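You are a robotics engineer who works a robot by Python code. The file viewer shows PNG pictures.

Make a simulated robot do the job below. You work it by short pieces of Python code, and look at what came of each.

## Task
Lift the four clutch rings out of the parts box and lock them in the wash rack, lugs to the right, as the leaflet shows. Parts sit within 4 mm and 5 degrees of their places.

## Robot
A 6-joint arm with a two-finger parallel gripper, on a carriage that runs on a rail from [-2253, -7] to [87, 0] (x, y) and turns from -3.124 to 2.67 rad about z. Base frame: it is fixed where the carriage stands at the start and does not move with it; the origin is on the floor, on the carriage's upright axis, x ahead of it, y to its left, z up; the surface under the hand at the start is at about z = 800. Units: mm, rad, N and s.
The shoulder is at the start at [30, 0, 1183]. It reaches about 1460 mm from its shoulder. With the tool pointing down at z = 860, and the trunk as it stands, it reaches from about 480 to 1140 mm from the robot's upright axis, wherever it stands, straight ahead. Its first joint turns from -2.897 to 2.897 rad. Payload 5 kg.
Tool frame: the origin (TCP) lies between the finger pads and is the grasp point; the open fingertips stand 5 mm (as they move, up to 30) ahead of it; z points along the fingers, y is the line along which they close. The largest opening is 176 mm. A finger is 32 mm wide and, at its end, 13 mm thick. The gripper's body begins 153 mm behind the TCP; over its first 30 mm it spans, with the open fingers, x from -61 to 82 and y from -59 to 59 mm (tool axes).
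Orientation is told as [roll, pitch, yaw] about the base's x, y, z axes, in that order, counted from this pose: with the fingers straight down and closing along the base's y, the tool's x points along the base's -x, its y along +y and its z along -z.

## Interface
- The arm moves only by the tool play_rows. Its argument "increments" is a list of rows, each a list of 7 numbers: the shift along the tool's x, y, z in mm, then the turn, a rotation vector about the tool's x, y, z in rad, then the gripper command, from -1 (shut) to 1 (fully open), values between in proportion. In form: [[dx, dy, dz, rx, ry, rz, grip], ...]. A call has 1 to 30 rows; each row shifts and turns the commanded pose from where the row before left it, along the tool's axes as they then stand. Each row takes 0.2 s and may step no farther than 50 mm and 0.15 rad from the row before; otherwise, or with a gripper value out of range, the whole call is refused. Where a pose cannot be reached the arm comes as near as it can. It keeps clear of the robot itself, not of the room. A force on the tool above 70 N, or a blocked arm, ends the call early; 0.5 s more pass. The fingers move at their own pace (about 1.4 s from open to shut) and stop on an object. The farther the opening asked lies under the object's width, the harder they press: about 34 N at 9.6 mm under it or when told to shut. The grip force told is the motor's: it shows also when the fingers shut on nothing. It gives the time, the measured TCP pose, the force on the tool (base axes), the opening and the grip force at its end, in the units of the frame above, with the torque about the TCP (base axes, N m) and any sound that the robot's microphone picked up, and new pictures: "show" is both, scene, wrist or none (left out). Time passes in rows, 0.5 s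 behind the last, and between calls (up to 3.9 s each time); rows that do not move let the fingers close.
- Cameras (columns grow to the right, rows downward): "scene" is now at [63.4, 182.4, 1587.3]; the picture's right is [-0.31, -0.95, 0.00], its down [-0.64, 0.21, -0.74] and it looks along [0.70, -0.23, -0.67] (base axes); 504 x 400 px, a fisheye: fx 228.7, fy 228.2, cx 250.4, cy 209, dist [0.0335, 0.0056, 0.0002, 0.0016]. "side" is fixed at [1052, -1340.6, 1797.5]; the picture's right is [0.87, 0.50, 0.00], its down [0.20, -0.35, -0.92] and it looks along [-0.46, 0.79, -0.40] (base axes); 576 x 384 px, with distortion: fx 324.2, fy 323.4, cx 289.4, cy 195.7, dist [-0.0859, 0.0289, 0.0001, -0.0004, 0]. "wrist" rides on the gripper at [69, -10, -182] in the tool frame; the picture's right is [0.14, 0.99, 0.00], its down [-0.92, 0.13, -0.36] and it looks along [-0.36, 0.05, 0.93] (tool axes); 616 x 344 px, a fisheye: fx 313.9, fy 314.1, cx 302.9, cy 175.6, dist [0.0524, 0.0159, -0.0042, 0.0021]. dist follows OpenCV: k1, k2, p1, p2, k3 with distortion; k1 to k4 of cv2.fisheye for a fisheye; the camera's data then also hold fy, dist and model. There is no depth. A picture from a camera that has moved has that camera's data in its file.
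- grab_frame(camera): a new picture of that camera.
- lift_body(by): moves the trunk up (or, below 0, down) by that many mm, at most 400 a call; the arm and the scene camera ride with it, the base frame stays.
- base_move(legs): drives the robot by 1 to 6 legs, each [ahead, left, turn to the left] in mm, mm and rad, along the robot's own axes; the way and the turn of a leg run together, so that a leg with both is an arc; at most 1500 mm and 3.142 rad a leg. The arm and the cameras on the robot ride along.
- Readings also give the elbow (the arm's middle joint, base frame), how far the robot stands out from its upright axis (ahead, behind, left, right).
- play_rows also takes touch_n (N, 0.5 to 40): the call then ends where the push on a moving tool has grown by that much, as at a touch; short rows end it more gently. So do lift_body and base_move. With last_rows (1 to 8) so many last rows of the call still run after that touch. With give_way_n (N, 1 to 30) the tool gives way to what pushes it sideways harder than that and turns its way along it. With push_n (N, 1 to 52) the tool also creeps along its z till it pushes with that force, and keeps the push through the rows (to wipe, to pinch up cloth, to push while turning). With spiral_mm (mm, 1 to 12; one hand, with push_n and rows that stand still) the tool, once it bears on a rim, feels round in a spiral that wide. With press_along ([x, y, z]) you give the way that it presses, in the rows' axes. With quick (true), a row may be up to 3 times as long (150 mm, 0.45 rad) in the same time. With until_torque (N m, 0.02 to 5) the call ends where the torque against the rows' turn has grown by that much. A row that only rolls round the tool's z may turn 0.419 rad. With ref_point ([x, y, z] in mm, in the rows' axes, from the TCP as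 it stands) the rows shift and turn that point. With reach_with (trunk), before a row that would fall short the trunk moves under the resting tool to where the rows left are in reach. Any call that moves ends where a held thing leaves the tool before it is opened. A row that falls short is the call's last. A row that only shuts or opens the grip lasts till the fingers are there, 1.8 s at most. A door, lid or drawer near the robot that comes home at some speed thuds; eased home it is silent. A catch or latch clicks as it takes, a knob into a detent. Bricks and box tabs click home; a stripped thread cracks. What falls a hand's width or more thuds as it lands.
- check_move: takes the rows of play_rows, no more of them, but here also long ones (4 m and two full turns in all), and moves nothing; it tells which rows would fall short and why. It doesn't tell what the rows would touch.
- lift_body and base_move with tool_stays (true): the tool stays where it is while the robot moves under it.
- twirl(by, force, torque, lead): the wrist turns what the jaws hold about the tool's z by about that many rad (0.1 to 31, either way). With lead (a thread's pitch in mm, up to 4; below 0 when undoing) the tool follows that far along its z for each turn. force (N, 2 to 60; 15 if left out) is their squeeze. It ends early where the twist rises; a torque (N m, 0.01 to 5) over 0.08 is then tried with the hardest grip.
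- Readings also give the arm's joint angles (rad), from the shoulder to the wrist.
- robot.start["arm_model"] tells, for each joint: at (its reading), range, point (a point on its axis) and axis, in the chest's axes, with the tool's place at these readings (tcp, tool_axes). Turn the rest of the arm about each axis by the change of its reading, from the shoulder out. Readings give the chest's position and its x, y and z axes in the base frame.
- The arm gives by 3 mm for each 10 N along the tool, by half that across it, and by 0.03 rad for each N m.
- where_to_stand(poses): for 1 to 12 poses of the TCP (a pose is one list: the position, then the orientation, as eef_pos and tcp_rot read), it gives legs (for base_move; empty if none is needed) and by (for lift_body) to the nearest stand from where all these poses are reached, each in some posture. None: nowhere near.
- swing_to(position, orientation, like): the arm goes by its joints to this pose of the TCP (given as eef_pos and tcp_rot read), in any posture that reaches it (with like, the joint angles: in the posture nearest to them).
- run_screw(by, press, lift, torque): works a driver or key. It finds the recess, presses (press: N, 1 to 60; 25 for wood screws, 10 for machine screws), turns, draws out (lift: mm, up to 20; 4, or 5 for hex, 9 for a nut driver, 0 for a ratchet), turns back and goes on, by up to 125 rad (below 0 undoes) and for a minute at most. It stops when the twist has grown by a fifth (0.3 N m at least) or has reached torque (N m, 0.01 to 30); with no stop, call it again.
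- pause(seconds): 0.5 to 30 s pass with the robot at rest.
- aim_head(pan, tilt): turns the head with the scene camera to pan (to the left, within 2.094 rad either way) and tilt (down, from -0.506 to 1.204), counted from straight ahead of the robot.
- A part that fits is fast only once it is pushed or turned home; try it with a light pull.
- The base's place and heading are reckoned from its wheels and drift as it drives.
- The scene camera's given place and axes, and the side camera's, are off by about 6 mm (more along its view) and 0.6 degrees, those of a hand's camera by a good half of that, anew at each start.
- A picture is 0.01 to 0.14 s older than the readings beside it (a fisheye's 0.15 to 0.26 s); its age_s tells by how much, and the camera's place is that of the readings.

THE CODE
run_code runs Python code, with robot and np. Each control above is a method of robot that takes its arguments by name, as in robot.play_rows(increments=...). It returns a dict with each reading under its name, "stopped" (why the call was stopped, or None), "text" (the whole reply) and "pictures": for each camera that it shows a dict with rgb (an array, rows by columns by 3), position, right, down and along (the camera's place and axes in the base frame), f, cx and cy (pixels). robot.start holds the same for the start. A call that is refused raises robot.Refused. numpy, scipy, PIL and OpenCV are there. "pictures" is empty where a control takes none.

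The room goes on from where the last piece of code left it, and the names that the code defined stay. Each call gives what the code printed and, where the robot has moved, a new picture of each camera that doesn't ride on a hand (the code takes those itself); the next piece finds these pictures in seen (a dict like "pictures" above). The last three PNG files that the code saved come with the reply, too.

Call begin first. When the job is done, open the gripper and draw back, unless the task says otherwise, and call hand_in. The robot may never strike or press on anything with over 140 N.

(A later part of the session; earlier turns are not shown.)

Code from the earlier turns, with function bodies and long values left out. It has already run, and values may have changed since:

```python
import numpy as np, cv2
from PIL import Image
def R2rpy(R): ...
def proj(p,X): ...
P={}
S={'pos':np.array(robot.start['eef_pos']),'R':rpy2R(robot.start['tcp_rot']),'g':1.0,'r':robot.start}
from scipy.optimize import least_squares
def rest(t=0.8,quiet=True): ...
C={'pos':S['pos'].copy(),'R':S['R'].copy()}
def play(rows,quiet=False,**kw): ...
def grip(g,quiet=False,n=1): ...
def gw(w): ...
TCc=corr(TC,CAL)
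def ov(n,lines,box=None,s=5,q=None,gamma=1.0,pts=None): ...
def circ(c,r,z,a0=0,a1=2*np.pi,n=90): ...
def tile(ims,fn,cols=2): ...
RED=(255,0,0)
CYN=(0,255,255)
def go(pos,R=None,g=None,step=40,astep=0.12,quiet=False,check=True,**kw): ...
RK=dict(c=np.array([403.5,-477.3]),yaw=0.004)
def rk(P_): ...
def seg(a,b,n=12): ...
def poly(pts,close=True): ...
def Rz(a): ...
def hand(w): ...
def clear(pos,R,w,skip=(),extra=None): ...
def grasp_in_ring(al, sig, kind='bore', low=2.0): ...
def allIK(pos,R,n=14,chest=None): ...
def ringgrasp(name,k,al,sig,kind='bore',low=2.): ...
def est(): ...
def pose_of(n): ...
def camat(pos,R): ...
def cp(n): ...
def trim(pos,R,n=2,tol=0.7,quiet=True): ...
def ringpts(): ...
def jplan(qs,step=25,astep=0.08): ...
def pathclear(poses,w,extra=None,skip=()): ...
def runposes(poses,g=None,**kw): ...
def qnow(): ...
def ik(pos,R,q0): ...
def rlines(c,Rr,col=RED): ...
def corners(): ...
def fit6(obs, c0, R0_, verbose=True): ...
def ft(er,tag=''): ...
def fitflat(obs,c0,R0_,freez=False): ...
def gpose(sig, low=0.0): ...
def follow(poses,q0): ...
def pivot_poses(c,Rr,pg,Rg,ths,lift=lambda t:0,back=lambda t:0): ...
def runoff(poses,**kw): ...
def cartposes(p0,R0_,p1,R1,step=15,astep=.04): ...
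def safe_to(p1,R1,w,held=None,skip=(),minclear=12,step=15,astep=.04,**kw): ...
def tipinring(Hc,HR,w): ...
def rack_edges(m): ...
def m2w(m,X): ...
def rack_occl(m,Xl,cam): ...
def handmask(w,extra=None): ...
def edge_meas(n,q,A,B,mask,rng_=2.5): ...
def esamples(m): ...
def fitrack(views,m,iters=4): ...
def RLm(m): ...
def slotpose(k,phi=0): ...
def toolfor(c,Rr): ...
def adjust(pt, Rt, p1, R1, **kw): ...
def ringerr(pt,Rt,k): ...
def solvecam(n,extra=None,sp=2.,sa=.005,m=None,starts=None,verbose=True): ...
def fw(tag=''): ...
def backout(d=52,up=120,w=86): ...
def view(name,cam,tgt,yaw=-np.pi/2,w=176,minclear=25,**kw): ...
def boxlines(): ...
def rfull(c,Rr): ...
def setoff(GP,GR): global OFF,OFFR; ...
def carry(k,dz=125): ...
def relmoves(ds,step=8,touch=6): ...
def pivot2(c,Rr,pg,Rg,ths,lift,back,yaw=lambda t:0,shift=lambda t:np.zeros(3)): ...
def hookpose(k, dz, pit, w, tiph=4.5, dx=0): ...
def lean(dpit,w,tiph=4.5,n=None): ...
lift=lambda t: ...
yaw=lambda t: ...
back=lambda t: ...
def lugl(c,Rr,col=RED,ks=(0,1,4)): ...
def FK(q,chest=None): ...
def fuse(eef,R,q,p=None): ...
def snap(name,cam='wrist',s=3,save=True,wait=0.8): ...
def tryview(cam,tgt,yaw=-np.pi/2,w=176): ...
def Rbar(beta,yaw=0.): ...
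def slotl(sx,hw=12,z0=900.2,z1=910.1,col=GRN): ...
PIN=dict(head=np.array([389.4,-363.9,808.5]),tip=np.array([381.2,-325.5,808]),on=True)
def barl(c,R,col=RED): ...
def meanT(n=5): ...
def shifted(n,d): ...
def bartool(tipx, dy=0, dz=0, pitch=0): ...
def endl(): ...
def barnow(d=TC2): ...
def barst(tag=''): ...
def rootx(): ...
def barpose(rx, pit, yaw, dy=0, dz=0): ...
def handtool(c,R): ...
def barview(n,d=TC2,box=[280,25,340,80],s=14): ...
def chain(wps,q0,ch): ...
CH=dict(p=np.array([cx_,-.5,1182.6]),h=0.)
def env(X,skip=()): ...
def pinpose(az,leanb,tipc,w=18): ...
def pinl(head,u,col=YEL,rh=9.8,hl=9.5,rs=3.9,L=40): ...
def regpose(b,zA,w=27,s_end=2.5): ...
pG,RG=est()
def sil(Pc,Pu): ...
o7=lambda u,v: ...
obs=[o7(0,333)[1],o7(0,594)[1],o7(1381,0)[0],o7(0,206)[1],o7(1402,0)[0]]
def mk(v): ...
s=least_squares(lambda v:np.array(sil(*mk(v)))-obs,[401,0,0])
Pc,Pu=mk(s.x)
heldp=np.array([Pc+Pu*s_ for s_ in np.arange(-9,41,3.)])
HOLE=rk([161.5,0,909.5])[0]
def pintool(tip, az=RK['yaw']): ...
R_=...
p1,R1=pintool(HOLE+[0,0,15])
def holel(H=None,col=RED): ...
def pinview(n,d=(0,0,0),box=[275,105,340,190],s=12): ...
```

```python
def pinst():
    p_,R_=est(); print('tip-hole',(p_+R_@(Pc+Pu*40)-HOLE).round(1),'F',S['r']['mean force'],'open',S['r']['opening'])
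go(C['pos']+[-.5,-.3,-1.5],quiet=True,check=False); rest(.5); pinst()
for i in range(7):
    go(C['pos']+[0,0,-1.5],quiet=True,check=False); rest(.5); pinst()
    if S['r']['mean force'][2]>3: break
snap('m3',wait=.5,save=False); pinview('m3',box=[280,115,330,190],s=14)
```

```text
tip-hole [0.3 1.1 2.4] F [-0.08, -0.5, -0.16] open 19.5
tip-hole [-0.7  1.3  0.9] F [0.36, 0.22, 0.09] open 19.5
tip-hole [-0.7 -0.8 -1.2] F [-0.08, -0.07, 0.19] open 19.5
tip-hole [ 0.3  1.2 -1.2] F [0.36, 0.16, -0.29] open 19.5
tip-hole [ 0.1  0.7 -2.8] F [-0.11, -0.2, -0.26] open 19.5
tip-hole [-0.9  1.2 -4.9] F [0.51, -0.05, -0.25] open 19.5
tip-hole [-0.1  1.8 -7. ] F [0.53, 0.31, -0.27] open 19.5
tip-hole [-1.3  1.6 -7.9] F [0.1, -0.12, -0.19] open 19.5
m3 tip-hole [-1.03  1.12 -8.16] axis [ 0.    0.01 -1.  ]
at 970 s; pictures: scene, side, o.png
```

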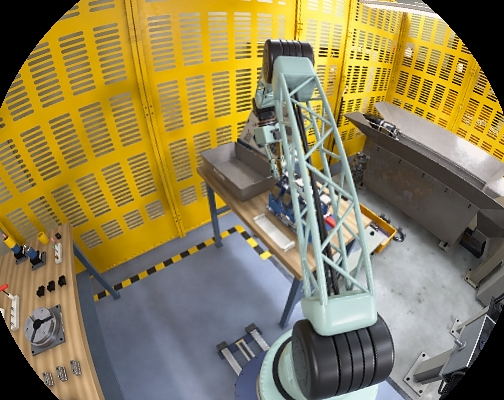

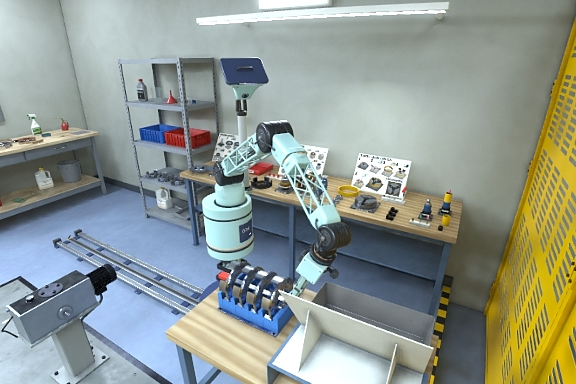

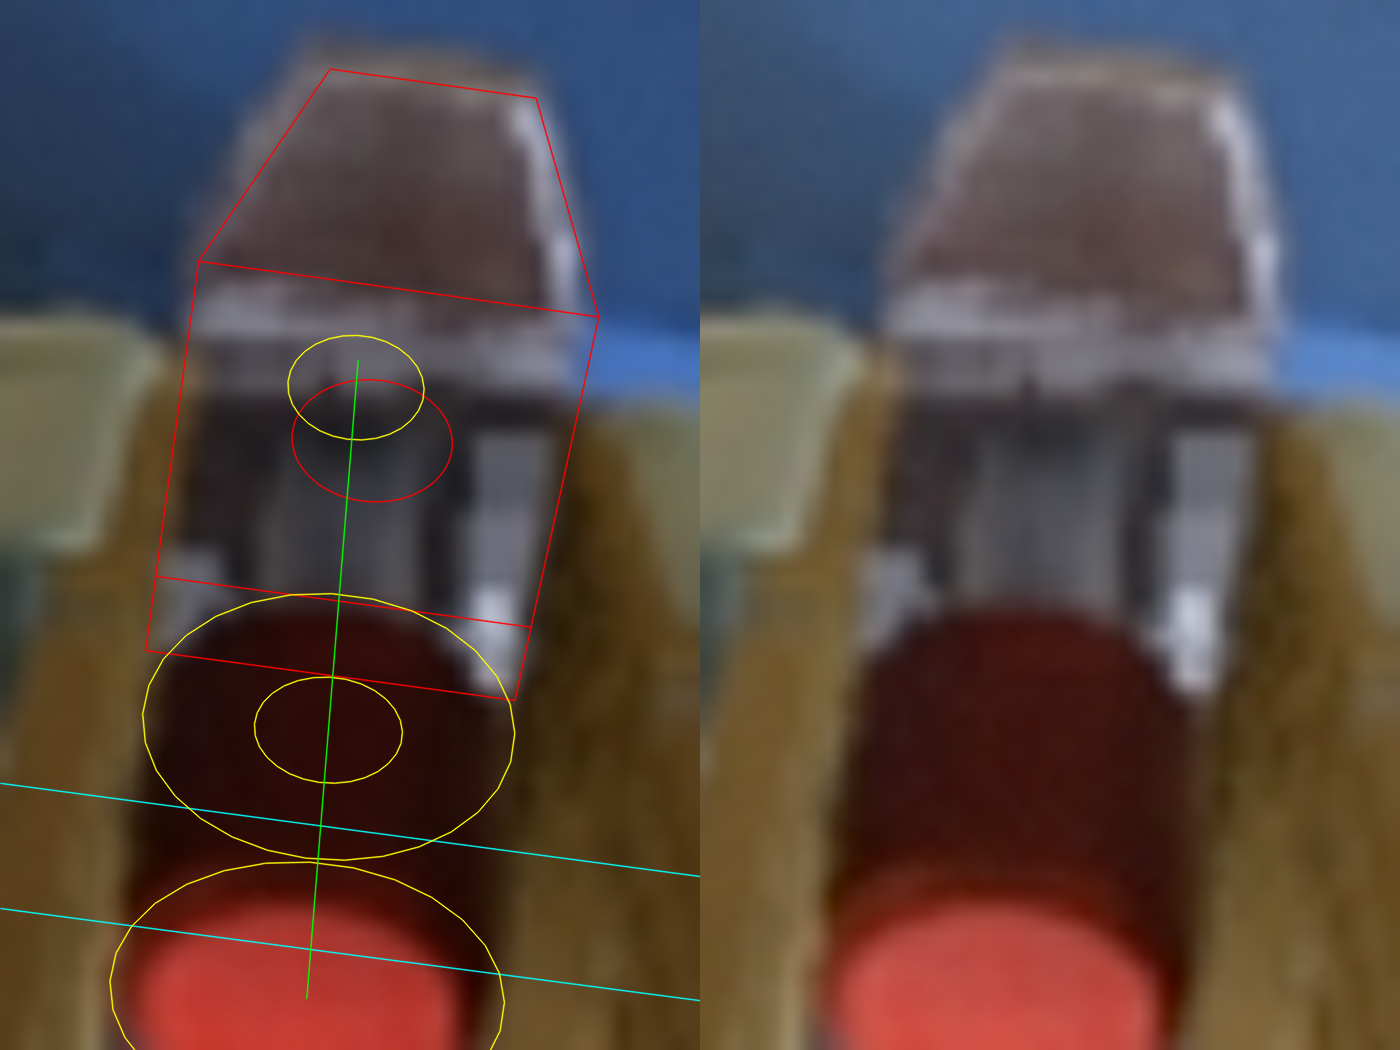

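```python
for i in range(18):
    F=np.array(S['r']['mean force']); cor=np.r_[np.clip(F[:2]*.2,-.4,.4)*(np.abs(F[:2])>.8),0]
    go(C['pos']+[0,0,-2 if i<5 else -1.2]+cor,quiet=True,check=False); rest(.5); pinst()
    if S['r']['mean force'][2]>2: break
snap('m4',wait=.5,save=False); pinview('m4',box=[270,115,340,200],s=11)
```

```text
tip-hole [ -1.9  -0.3 -10.1] F [1.36, 0.18, -0.2] open 19.5
tip-hole [ -1.1   1.1 -13.1] F [-0.4, -0.37, -0.08] open 19.5
tip-hole [ -2.2   1.1 -15.5] F [0.01, 0.11, -0.26] open 19.5
tip-hole [ -1.    0.  -17.4] F [0.26, 0.37, 0.05] open 19.5
tip-hole [ -0.9  -0.1 -18.6] F [-0.03, 0.38, -0.28] open 19.5
tip-hole [ -1.3  -0.2 -19.3] F [0.07, -0.12, -0.13] open 19.5
tip-hole [ -1.3   0.5 -20.1] F [0.59, -0.15, -0.38] open 19.5
tip-hole [ -2.1   0.7 -22.5] F [-0.12, -0.31, -0.12] open 19.5
tip-hole [ -2.1   0.5 -23.2] F [-0.38, -0.07, 0.02] open 19.5
tip-hole [ -1.2   0.5 -25. ] F [-0.22, -0.38, -0.54] open 19.5
tip-hole [ -0.7   0.7 -26.6] F [-0.07, -0.1, -0.29] open 19.5
tip-hole [ -0.7   0.6 -26.8] F [-0.17, -0.89, 2.08] open 19.5
m4 tip-hole [ -0.61   0.32 -26.9 ] axis [ 0.    0.01 -1.  ]
at 983 s; pictures: scene, side, o.png
```

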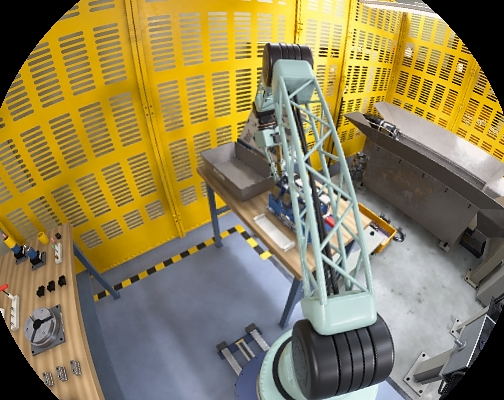

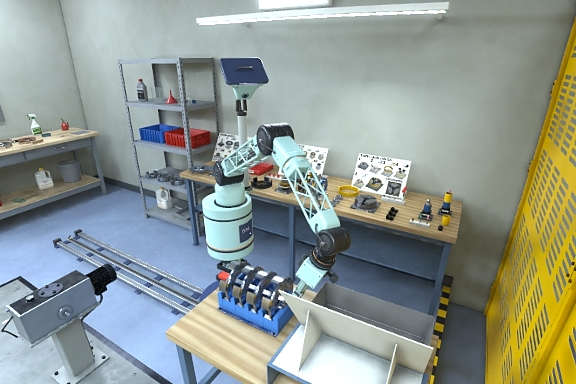

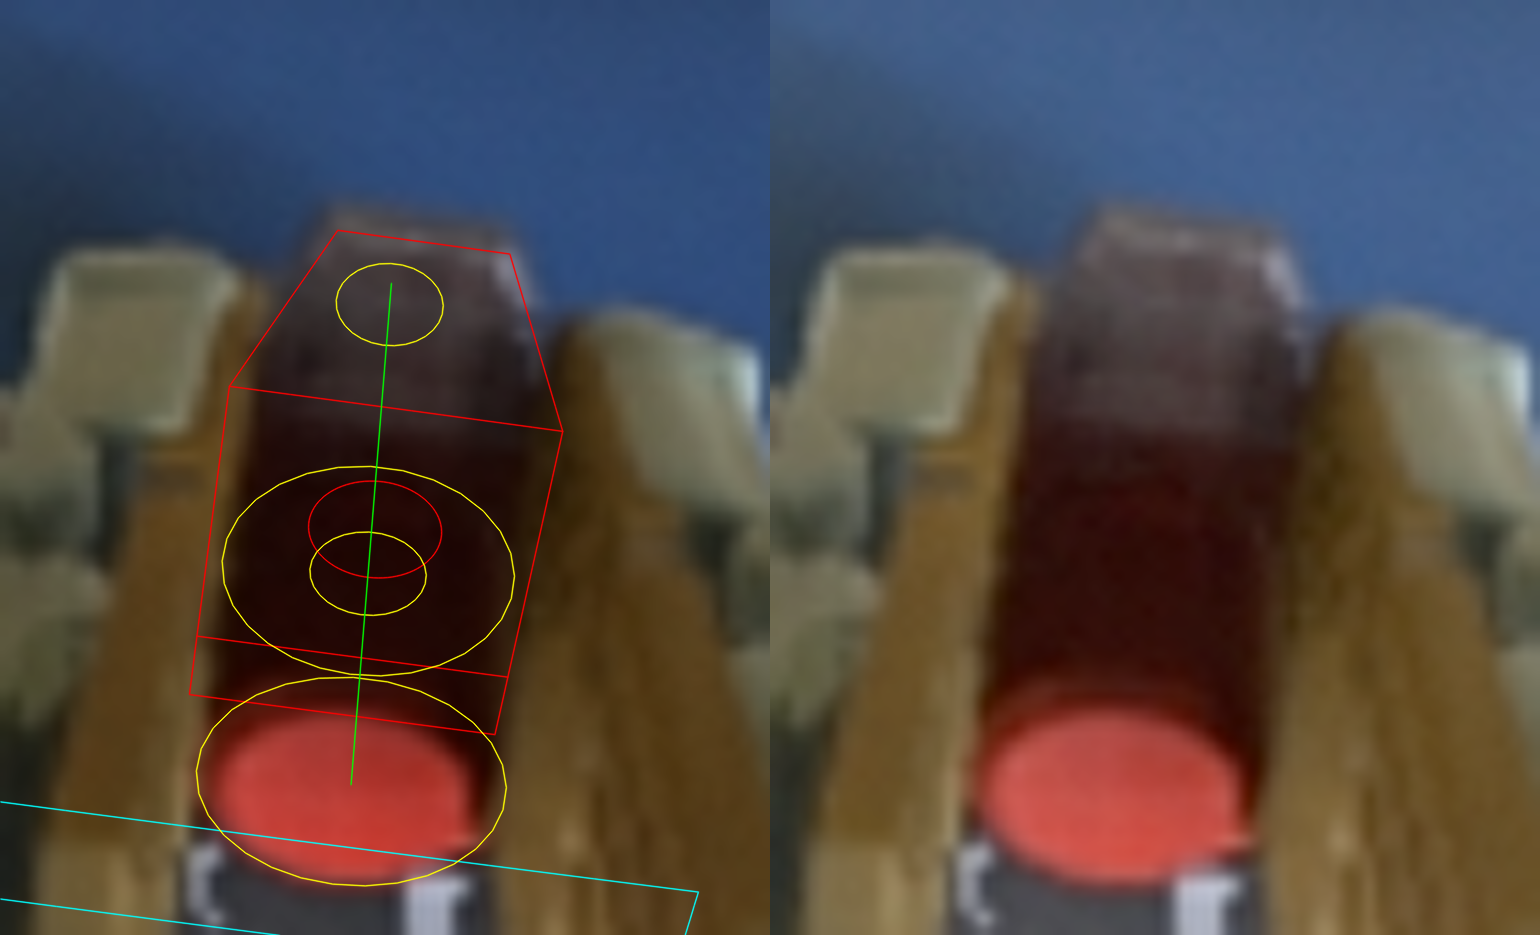

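```python
go(C['pos']+[0,0,.9],quiet=True,check=False); rest(.5); pinst()
for w in(16,19.5,23,30,44): play([[0,0,.1,0,0,0,gw(w)],[0,0,-.1,0,0,0,gw(w)]],quiet=True); rest(.5)
fw(); snap('m5',wait=.6,save=False)
PIN.update(head=HOLE+[0,0,9.5],tip=HOLE+[0,0,-30.5],on=True)
Image.fromarray(ov('m5',holel()+pinl(PIN['head'],np.array([0,0,-1.])),box=[270,115,340,200],s=11,gamma=.7)).save('o.png')
relmoves([np.array([6,0,20.]),np.array([20,0,55.])],step=6,touch=5); snap('m6',wait=1.0)
```

```text
tip-hole [ -0.9   0.9 -26.2] F [0.28, -0.4, 0.1] open 19.5
 pos [ 580.82 -475.8   941.06] F [-0.19, 0.07, 0.25] T [-0.03, 0.04, -0.03] open 43.6 
 pos [ 588.67 -475.05  960.93] F [-0.5, 0.1, -0.4] T [0.01, 0.01, -0.03] open 43.6 
 pos [ 601.81 -477.39  995.5 ] F [0.1, -0.8, 0.2] T [0.04, 0.01, -0.01] open 43.6
at 996 s; pictures: scene, side, o.png, m6.png
```

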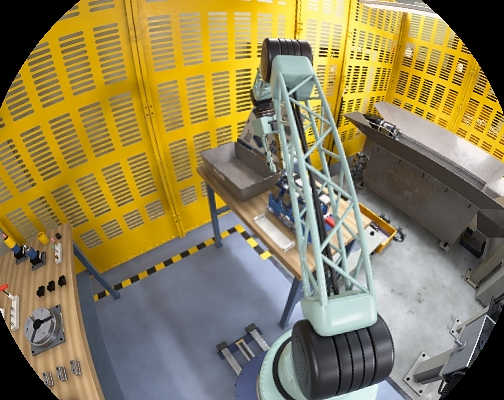

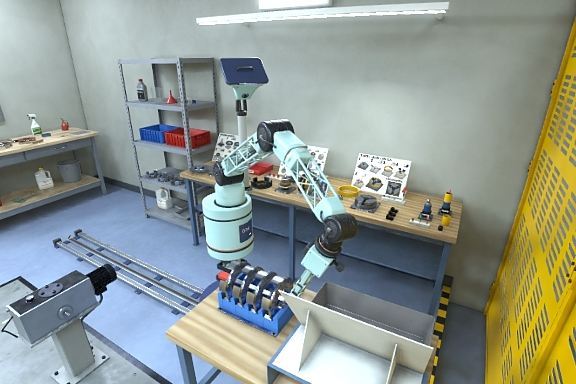

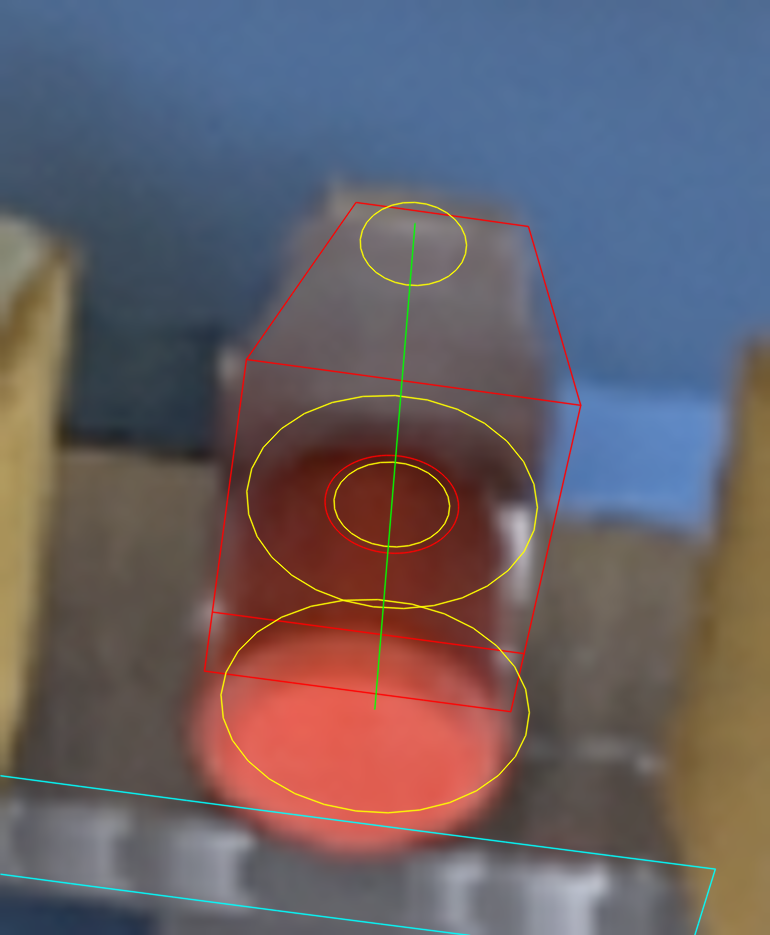

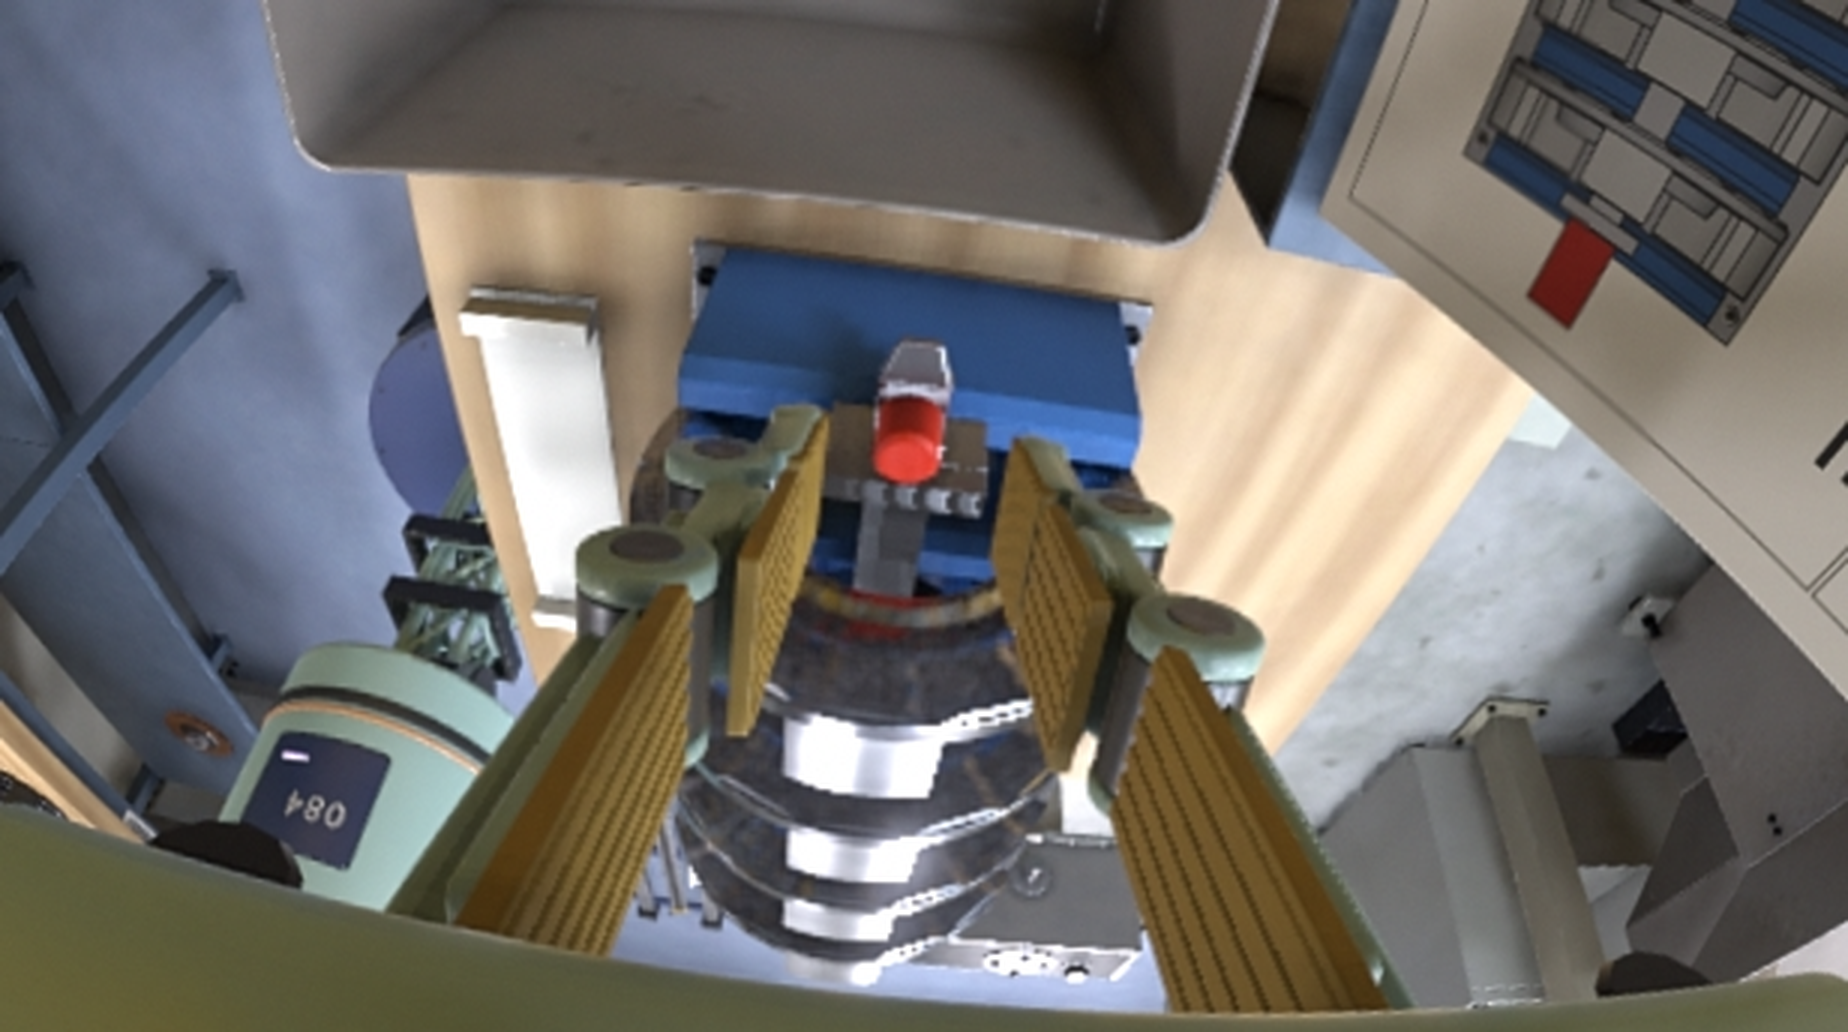

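```python
Rside=Rbar(80,np.radians(-92)); ps=np.array([574,-345,892.])
print(clear(ps,Rside,44))
chain([([600,-440,1100],Rbar(-15)),([575,-380,1100],Rbar(0,-np.pi/2)),([574,-345,1040],Rbar(60,np.radians(-92))),(ps,Rside)],qnow(),CH)
```

```text
[(1.2, 'f:box'), (16.1, 'f:S1'), (21.3, 'f:rack'), (30.6, 'f:vee')]
[ 600 -440 1100] [ 0.5   0.78  0.    1.31 -0.13  1.29  2.69] maxstep 0.03 min q6 1.29
fail [ 594.53 -426.87 1100.  ] [ 0.51  0.74  0.    1.37 -0.07  1.23  3.  ]
at 996 s; pictures: none, as the robot has not moved
```

```python
Rside=Rbar(-78,np.radians(97)); ps=np.array([580,-335,985.])
print(clear(ps,Rside,44))
chain([([600,-440,1100],Rbar(-15)),([590,-380,1100],Rbar(0,np.radians(97))),([580,-345,1060],Rbar(-55,np.radians(97))),(ps,Rside)],qnow(),CH)
```

```text
[(41.8, 'f:S1'), (57.0, 'f:box'), (76.1, 'f:rack'), (95.3, 'f:brk')]
[ 600 -440 1100] [ 0.5   0.78  0.    1.31 -0.13  1.29  2.69] maxstep 0.03 min q6 1.29
[ 590 -380 1100] [ 0.49  0.61  0.    1.63 -0.    0.9   0.96] maxstep 0.08 min q6 0.90
[ 580 -345 1060] [ 0.11  0.67  0.    2.05 -1.5   0.93  2.63] maxstep 0.16 min q6 0.64
fail [ 580. -335.  985.] [ 0.02  0.96  0.    2.05 -1.67  1.34  3.  ]
at 996 s; pictures: none, as the robot has not moved
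```

```python
Rside=Rbar(-60,np.radians(97)); ps=np.array([577,-345,945.]); print(clear(ps,Rside,44))
safe_to(np.array([602,-455,1100.]),Rbar(-18),44,step=25,astep=.06)
safe_to(np.array([590,-380,1100.]),Rbar(0,np.radians(97)),44,step=25,astep=.07)
safe_to(np.array([580,-345,1040.]),Rbar(-52,np.radians(97)),44,step=25,astep=.05)
safe_to(ps,Rside,44,step=20,astep=.04); snap('m7',wait=1.2)
a=ov('m7',holel()+pinl(PIN['head'],np.array([0,0,-1.])),s=10); b=ov('m7',[],box=[int(x) for x in np.r_[proj(cp('m7'),HOLE[None])[0]-[45,45],proj(cp('m7'),HOLE[None])[0]+[45,45]]],s=10,gamma=.8)
tile([a[::-1,::-1],b[::-1,::-1]],'o.png')
```

```text
[(16.7, 'f:box'), (21.9, 'f:S1'), (30.8, 'f:rack'), (66.7, 'f:vee')]
 path n 8 min clear ((46.2, 'f:S1'), 0) tcp lo [ 601.99 -475.67 1004.46] hi [ 602. -455. 1100.]
t 997.5 pos [600.1, -456.5, 1099.3] rot [0.005, -0.317, 3.138] F [-0.3, 0.4, 0.7] T [0.02, -0.01, 0.01] open 43.6 gf 0.1 stop None
    {'joint angles': [0.503, 0.817, 0.0, 1.237, -0.159, 1.368, 2.693], "joints allow a turn about the tool's z of": [0.175, -5.585]}
 path n 28 min clear ((94.0, 'f:S1'), 0) tcp lo [ 590.   -453.96 1100.  ] hi [ 600.65 -380.   1100.3 ]
t 1003.6 pos [590.0, -380.2, 1098.9] rot [-0.002, 0.001, -1.452] F [0.0, 0.3, -0.6] T [-0.01, 0.01, -0.01] open 43.6 gf 0.0 stop None
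    {'joint angles': [0.49, 0.613, 0.0, 1.628, 0.002, 0.902, 0.958], "joints allow a turn about the tool's z of": [1.92, -3.84]}
 path n 22 min clear ((66.9, 'f:S1'), 21) tcp lo [ 580.   -378.17 1040.  ] hi [ 590.87 -345.   1098.  ]
t 1008.4 pos [578.9, -345.0, 1040.5] rot [0.003, -0.904, -1.452] F [0.7, 0.6, -0.1] T [-0.09, -0.05, 0.06] open 43.6 gf 0.0 stop None
    {'joint angles': [0.126, 0.681, 0.0, 2.049, -1.477, 0.871, 2.611], "joints allow a turn about the tool's z of": [0.349, -5.585]}
 path n 8 min clear ((16.7, 'f:box'), 7) tcp lo [ 577. -345.  945.] hi [ 579.22 -344.1  1033.29]
t 1010.3 pos [575.0, -347.6, 943.6] rot [-0.001, -1.045, -1.46] F [0.0, -0.7, -0.5] T [-0.08, 0.02, -0.05] open 43.6 gf 0.0 stop None
    {'joint angles': [0.091, 0.881, 0.0, 2.063, -1.658, 1.019, 2.913], "joints allow a turn about the tool's z of": [0.0, -5.934]}
at 1011 s; pictures: scene, side, m7.png, o.png
```

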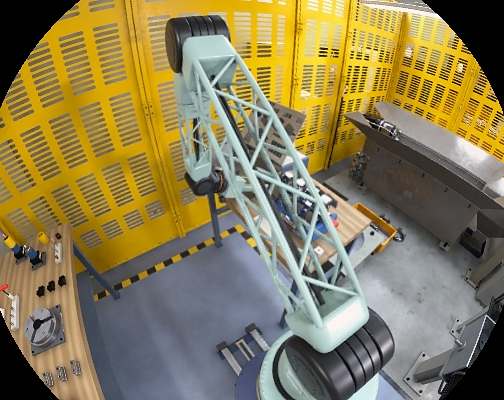

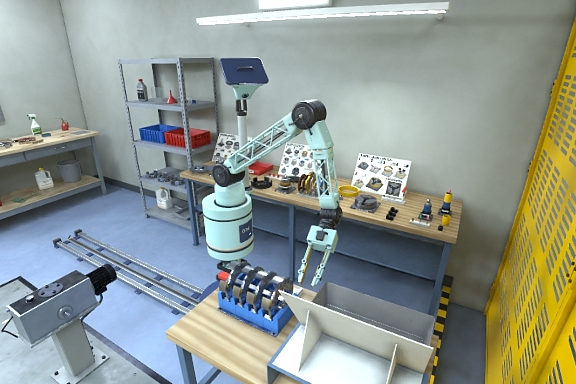

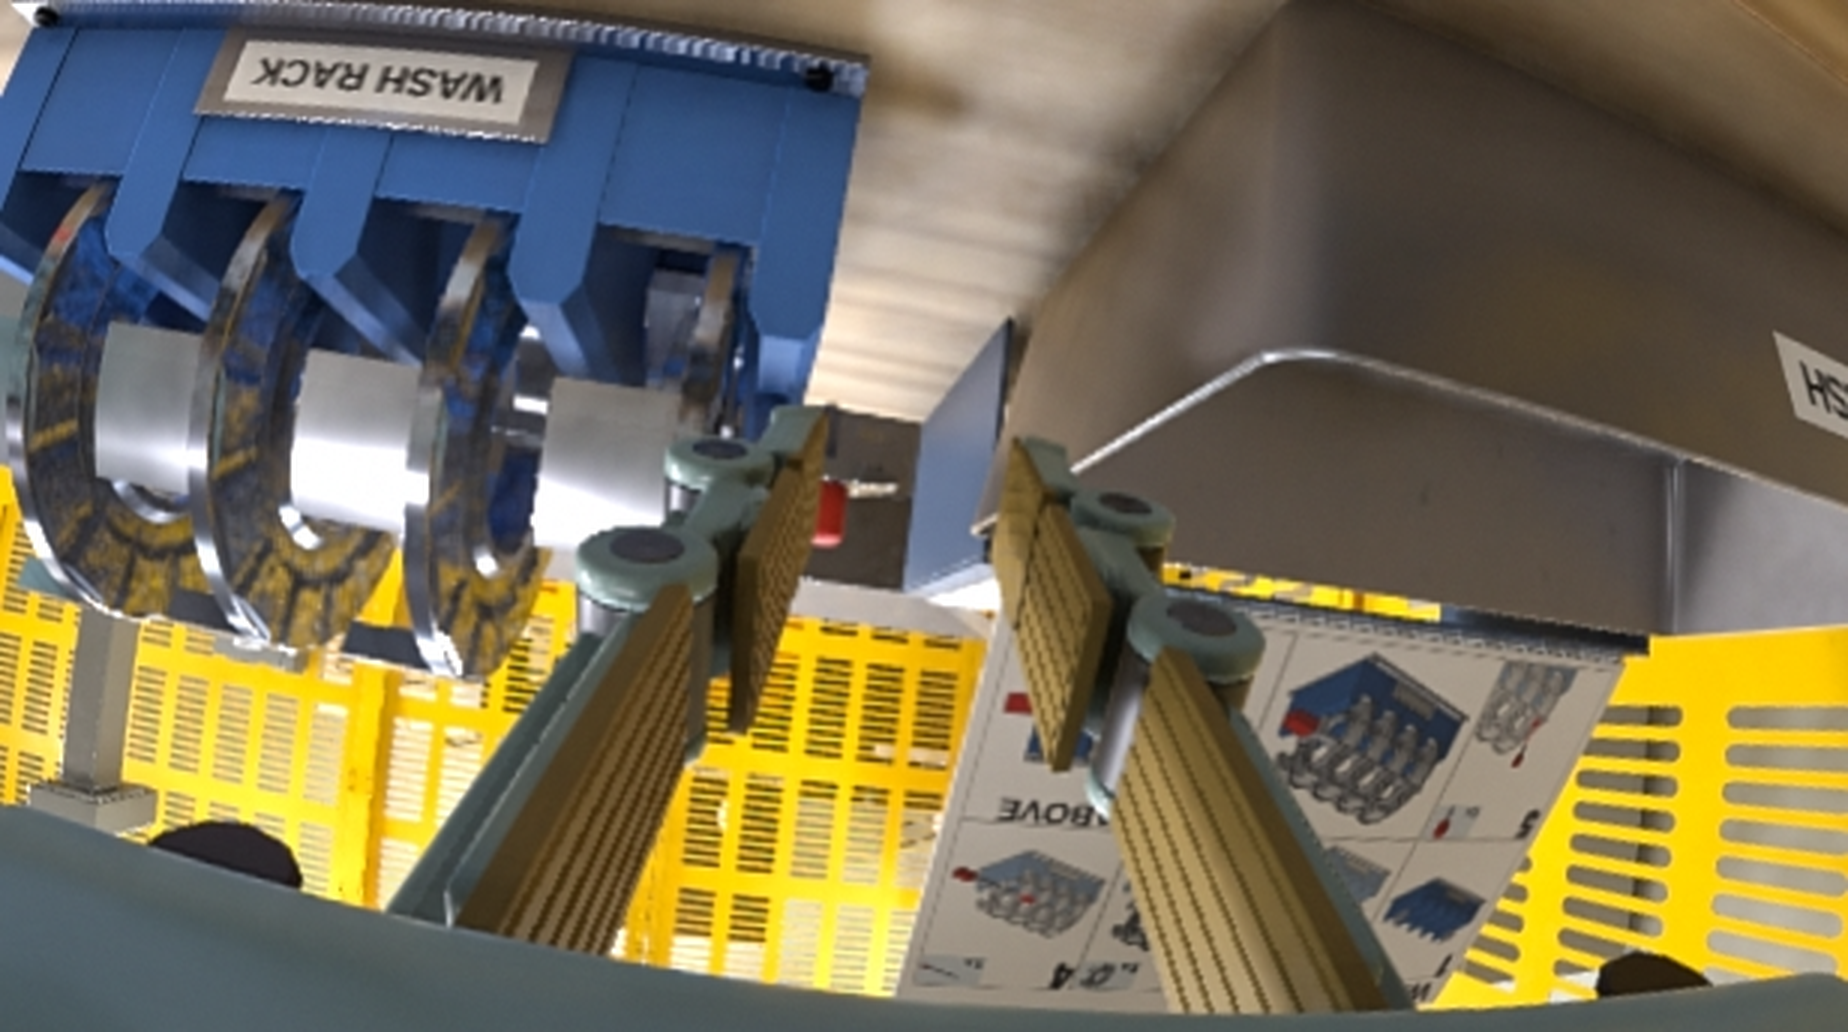

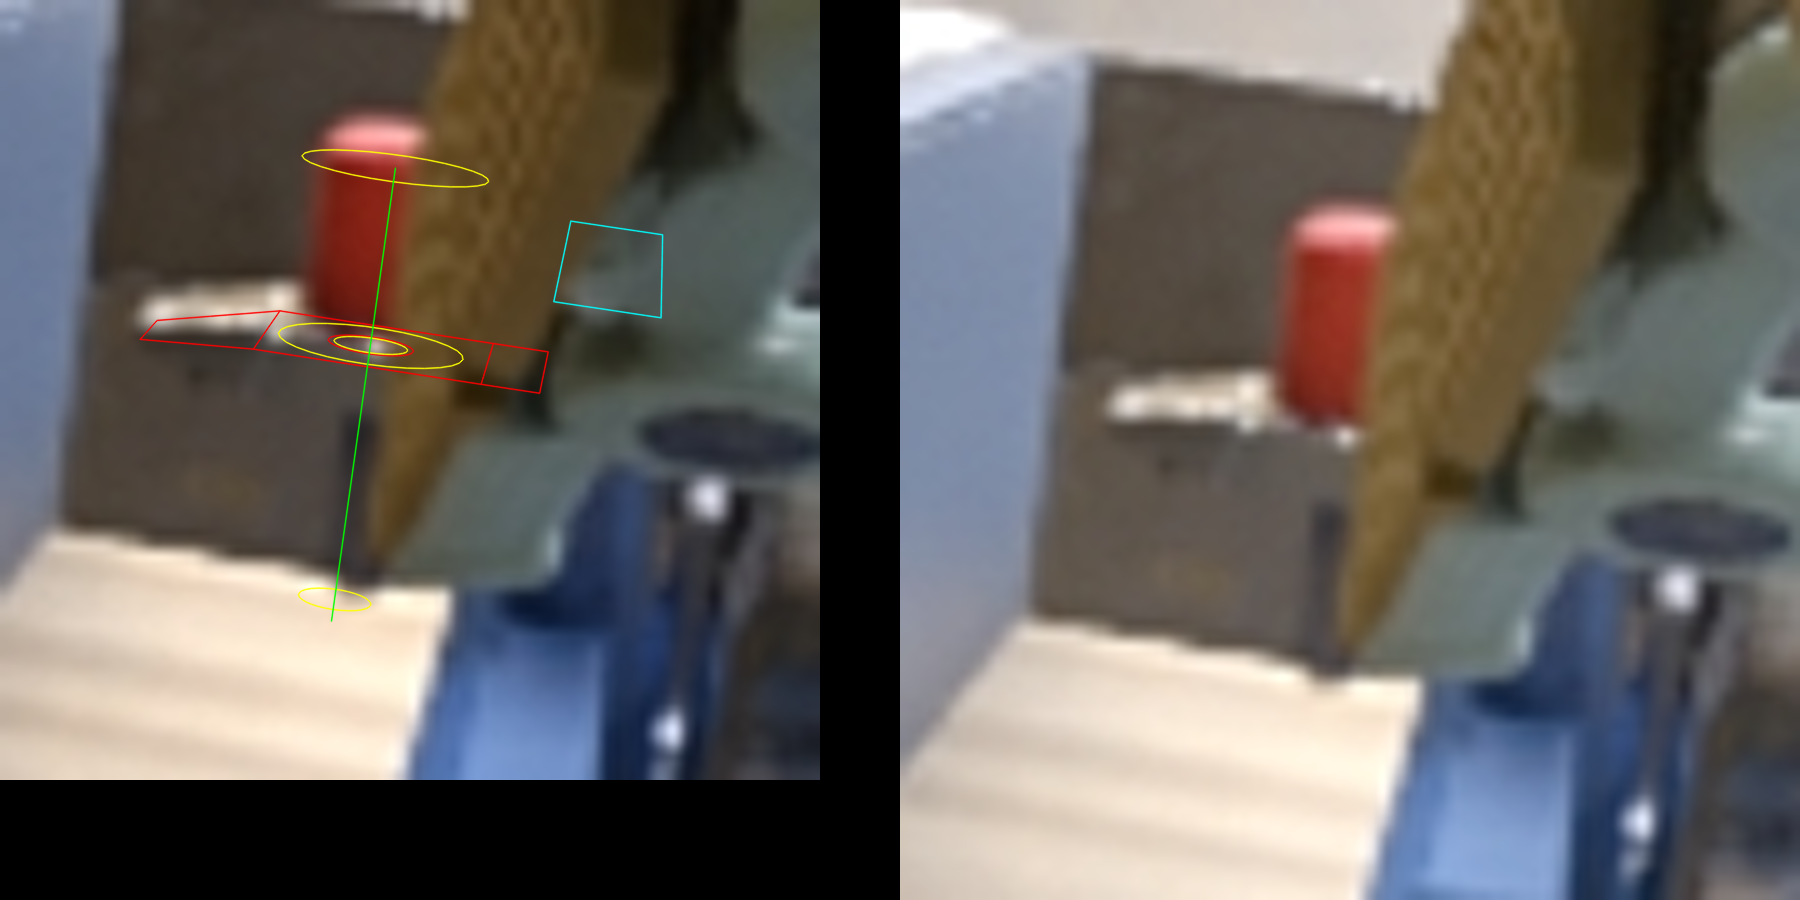

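```python
safe_to(ps+[-18,12,0],Rside,44,step=10); snap('m8',wait=1.2,save=False)
uv=proj(cp('m8'),HOLE[None])[0]; a=ov('m8',[],box=[*(uv-40),*(uv+40)],s=10,gamma=.75)
S['g']=gw(176)
safe_to(np.array([520,-300,1010.]),Rside,110,step=20,minclear=15) if False else None
S['g']=gw(44); safe_to(np.array([480,-310,985.]),Rbar(-55,np.radians(97)),44,step=20)
S['g']=gw(176); safe_to(np.array([420,-315,975.]),Rbar(-52,np.radians(95)),176,step=15); snap('m9',wait=1.4,save=False)
Image.fromarray(a[::-1,::-1]).save('o.png'); Image.fromarray(P['m9']['rgb'][::-1,::-1]).resize((1848,1032),Image.LANCZOS).save('m9r.png')
```

```text
path n 6 min clear ((18.7, 'f:S1'), 1) tcp lo [ 559.   -345.09  944.27] hi [ 573.78 -333.    945.  ]
t 1013.1 pos [558.3, -334.0, 943.7] rot [0.006, -1.046, -1.454] F [-1.3, 0.0, 0.0] T [-0.03, -0.04, 0.06] open 43.6 gf 0.0 stop None
    {'joint angles': [0.073, 0.869, 0.0, 2.11, -1.676, 1.021, 2.96], "joints allow a turn about the tool's z of": [0.0, -5.934]}
 path n 8 min clear ((26.7, 'f:S1'), 0) tcp lo [ 480.   -330.94  948.  ] hi [ 552.93 -310.    985.  ]
t 1016.3 pos [482.1, -309.5, 984.2] rot [0.001, -0.96, -1.455] F [-0.1, 0.4, -0.4] T [-0.04, 0.04, -0.07] open 43.6 gf 0.0 stop None
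    {'joint angles': [0.068, 0.731, 0.0, 2.283, -1.667, 0.941, 2.986], "joints allow a turn about the tool's z of": [0.0, -5.934]}
IK fail 0.863352858505037 [ 0.07  0.73  0.    2.3  -1.68  0.93  3.  ] [ 470.15 -310.11  983.14]
Traceback (most recent call last):
  File "code137", line 6, in <module>
    S['g']=gw(176); safe_to(np.array([420,-315,975.]),Rbar(-52,np.radians(95)),176,step=15); snap('m9',wait=1.4,save=False)
                    ~~~~~~~^^^^^^^^^^^^^^^^^^^^^^^^^^^^^^^^^^^^^^^^^^^^^^^^^^^^^^^^^^^^^^^^
  File "code38", line 10, in safe_to
    assert np.linalg.norm(pp[-1][0]-p1)<1e-6
           ^^^^^^^^^^^^^^^^^^^^^^^^^^^^^^^^^
AssertionError
at 1016 s; pictures: scene, side
```

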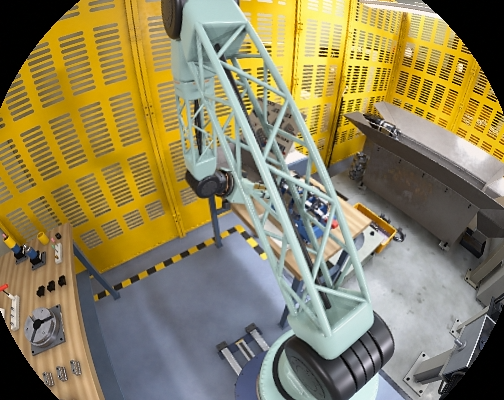

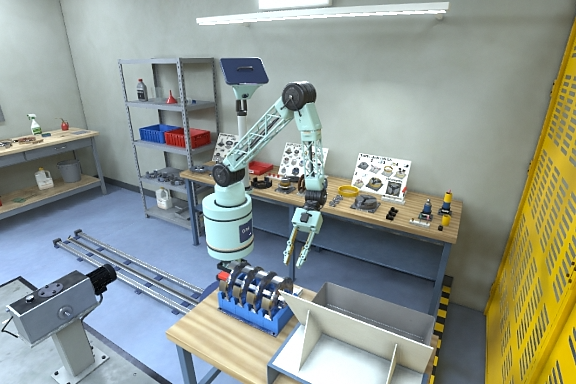

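```python
print(clear(*est(),176)); grip(1); snap('m9',wait=1.2,save=False)
Image.fromarray(a[::-1,::-1]).save('o.png'); Image.fromarray(P['m9']['rgb'][::-1,::-1]).resize((1848,1032),Image.LANCZOS).save('m9r.png')
safe_to(np.array([480,-370,1110.]),Rbar(-15,np.radians(92)),176,step=20,astep=.05)
view('f1',[480,-430,1290],[470,-477,950],save=False)
view('f2',[330,-430,1290],[335,-477,950],save=False)
view('f3',[235,-450,1270],[255,-477,930])
```

```text
[(76.5, 'f:box'), (80.0, 'f:S3'), (82.5, 'f:rack'), (83.4, 'f:S2')]
t 1017.6 pos [481.6, -310.0, 984.7] rot [-0.001, -0.96, -1.454] F [-0.2, 1.0, 0.4] T [-0.02, -0.03, 0.01] open 175.6 gf 0.1 stop None
    {'mean force': [-0.16, -0.03, -0.32], 'joint angles': [0.066, 0.731, 0.0, 2.281, -1.662, 0.942, 2.983], "joints allow a turn about the tool's z of": [0.0, -5.934]}
 path n 18 min clear ((79.8, 'f:box'), 0) tcp lo [ 480. -370.  989.] hi [ 482.4  -311.03 1110.  ]
t 1022.9 pos [477.7, -371.0, 1108.8] rot [-0.003, -0.26, -1.537] F [-0.1, -0.2, 0.2] T [0.08, 0.01, -0.03] open 176.0 gf 0.1 stop None
    {'joint angles': [0.443, 0.436, 0.0, 1.979, -0.393, 0.644, 1.396], "joints allow a turn about the tool's z of": [1.571, -4.363]}
 path n 9 min clear ((90.2, 'f:S1'), 8) tcp lo [ 473.97 -453.61 1095.63] hi [ 478.51 -375.43 1108.87]
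t 1025.0 pos [472.2, -453.3, 1095.6] rot [-0.082, 0.232, -1.586] F [-0.1, -0.6, 0.1] T [0.08, 0.01, -0.01] open 176.0 gf 0.1 stop None
    {'joint angles': [0.705, 0.635, 0.0, 1.613, 0.138, 1.11, 0.792], "joints allow a turn about the tool's z of": [2.094, -3.665]}
 path n 8 min clear ((85.5, 'f:S1'), 2) tcp lo [ 332.55 -453.62 1095.55] hi [ 462.37 -452.47 1096.43]
t 1028.5 pos [330.4, -454.5, 1095.3] rot [-0.041, 0.228, -1.572] F [0.1, 0.2, 0.1] T [-0.01, -0.06, -0.04] open 176.0 gf 0.2 stop None
    {'joint angles': [0.85, 0.501, 0.0, 1.888, 0.147, 0.958, 0.62], "joints allow a turn about the tool's z of": [2.269, -3.491]}
 path n 6 min clear ((70.2, 'f:S3'), 5) tcp lo [ 246.17 -462.26 1074.81] hi [ 321.55 -454.82 1093.33]
t 1031.3 pos [245.6, -463.9, 1074.8] rot [0.014, 0.287, -1.548] F [-0.9, -0.4, 0.5] T [0.0, -0.05, 0.03] open 176.0 gf 0.1 stop None
    {'joint angles': [0.991, 0.482, 0.0, 1.995, 0.204, 0.915, 0.412], "joints allow a turn about the tool's z of": [2.443, -3.316]}
at 1032 s; pictures: scene, side, o.png, m9r.png, f3.png
```

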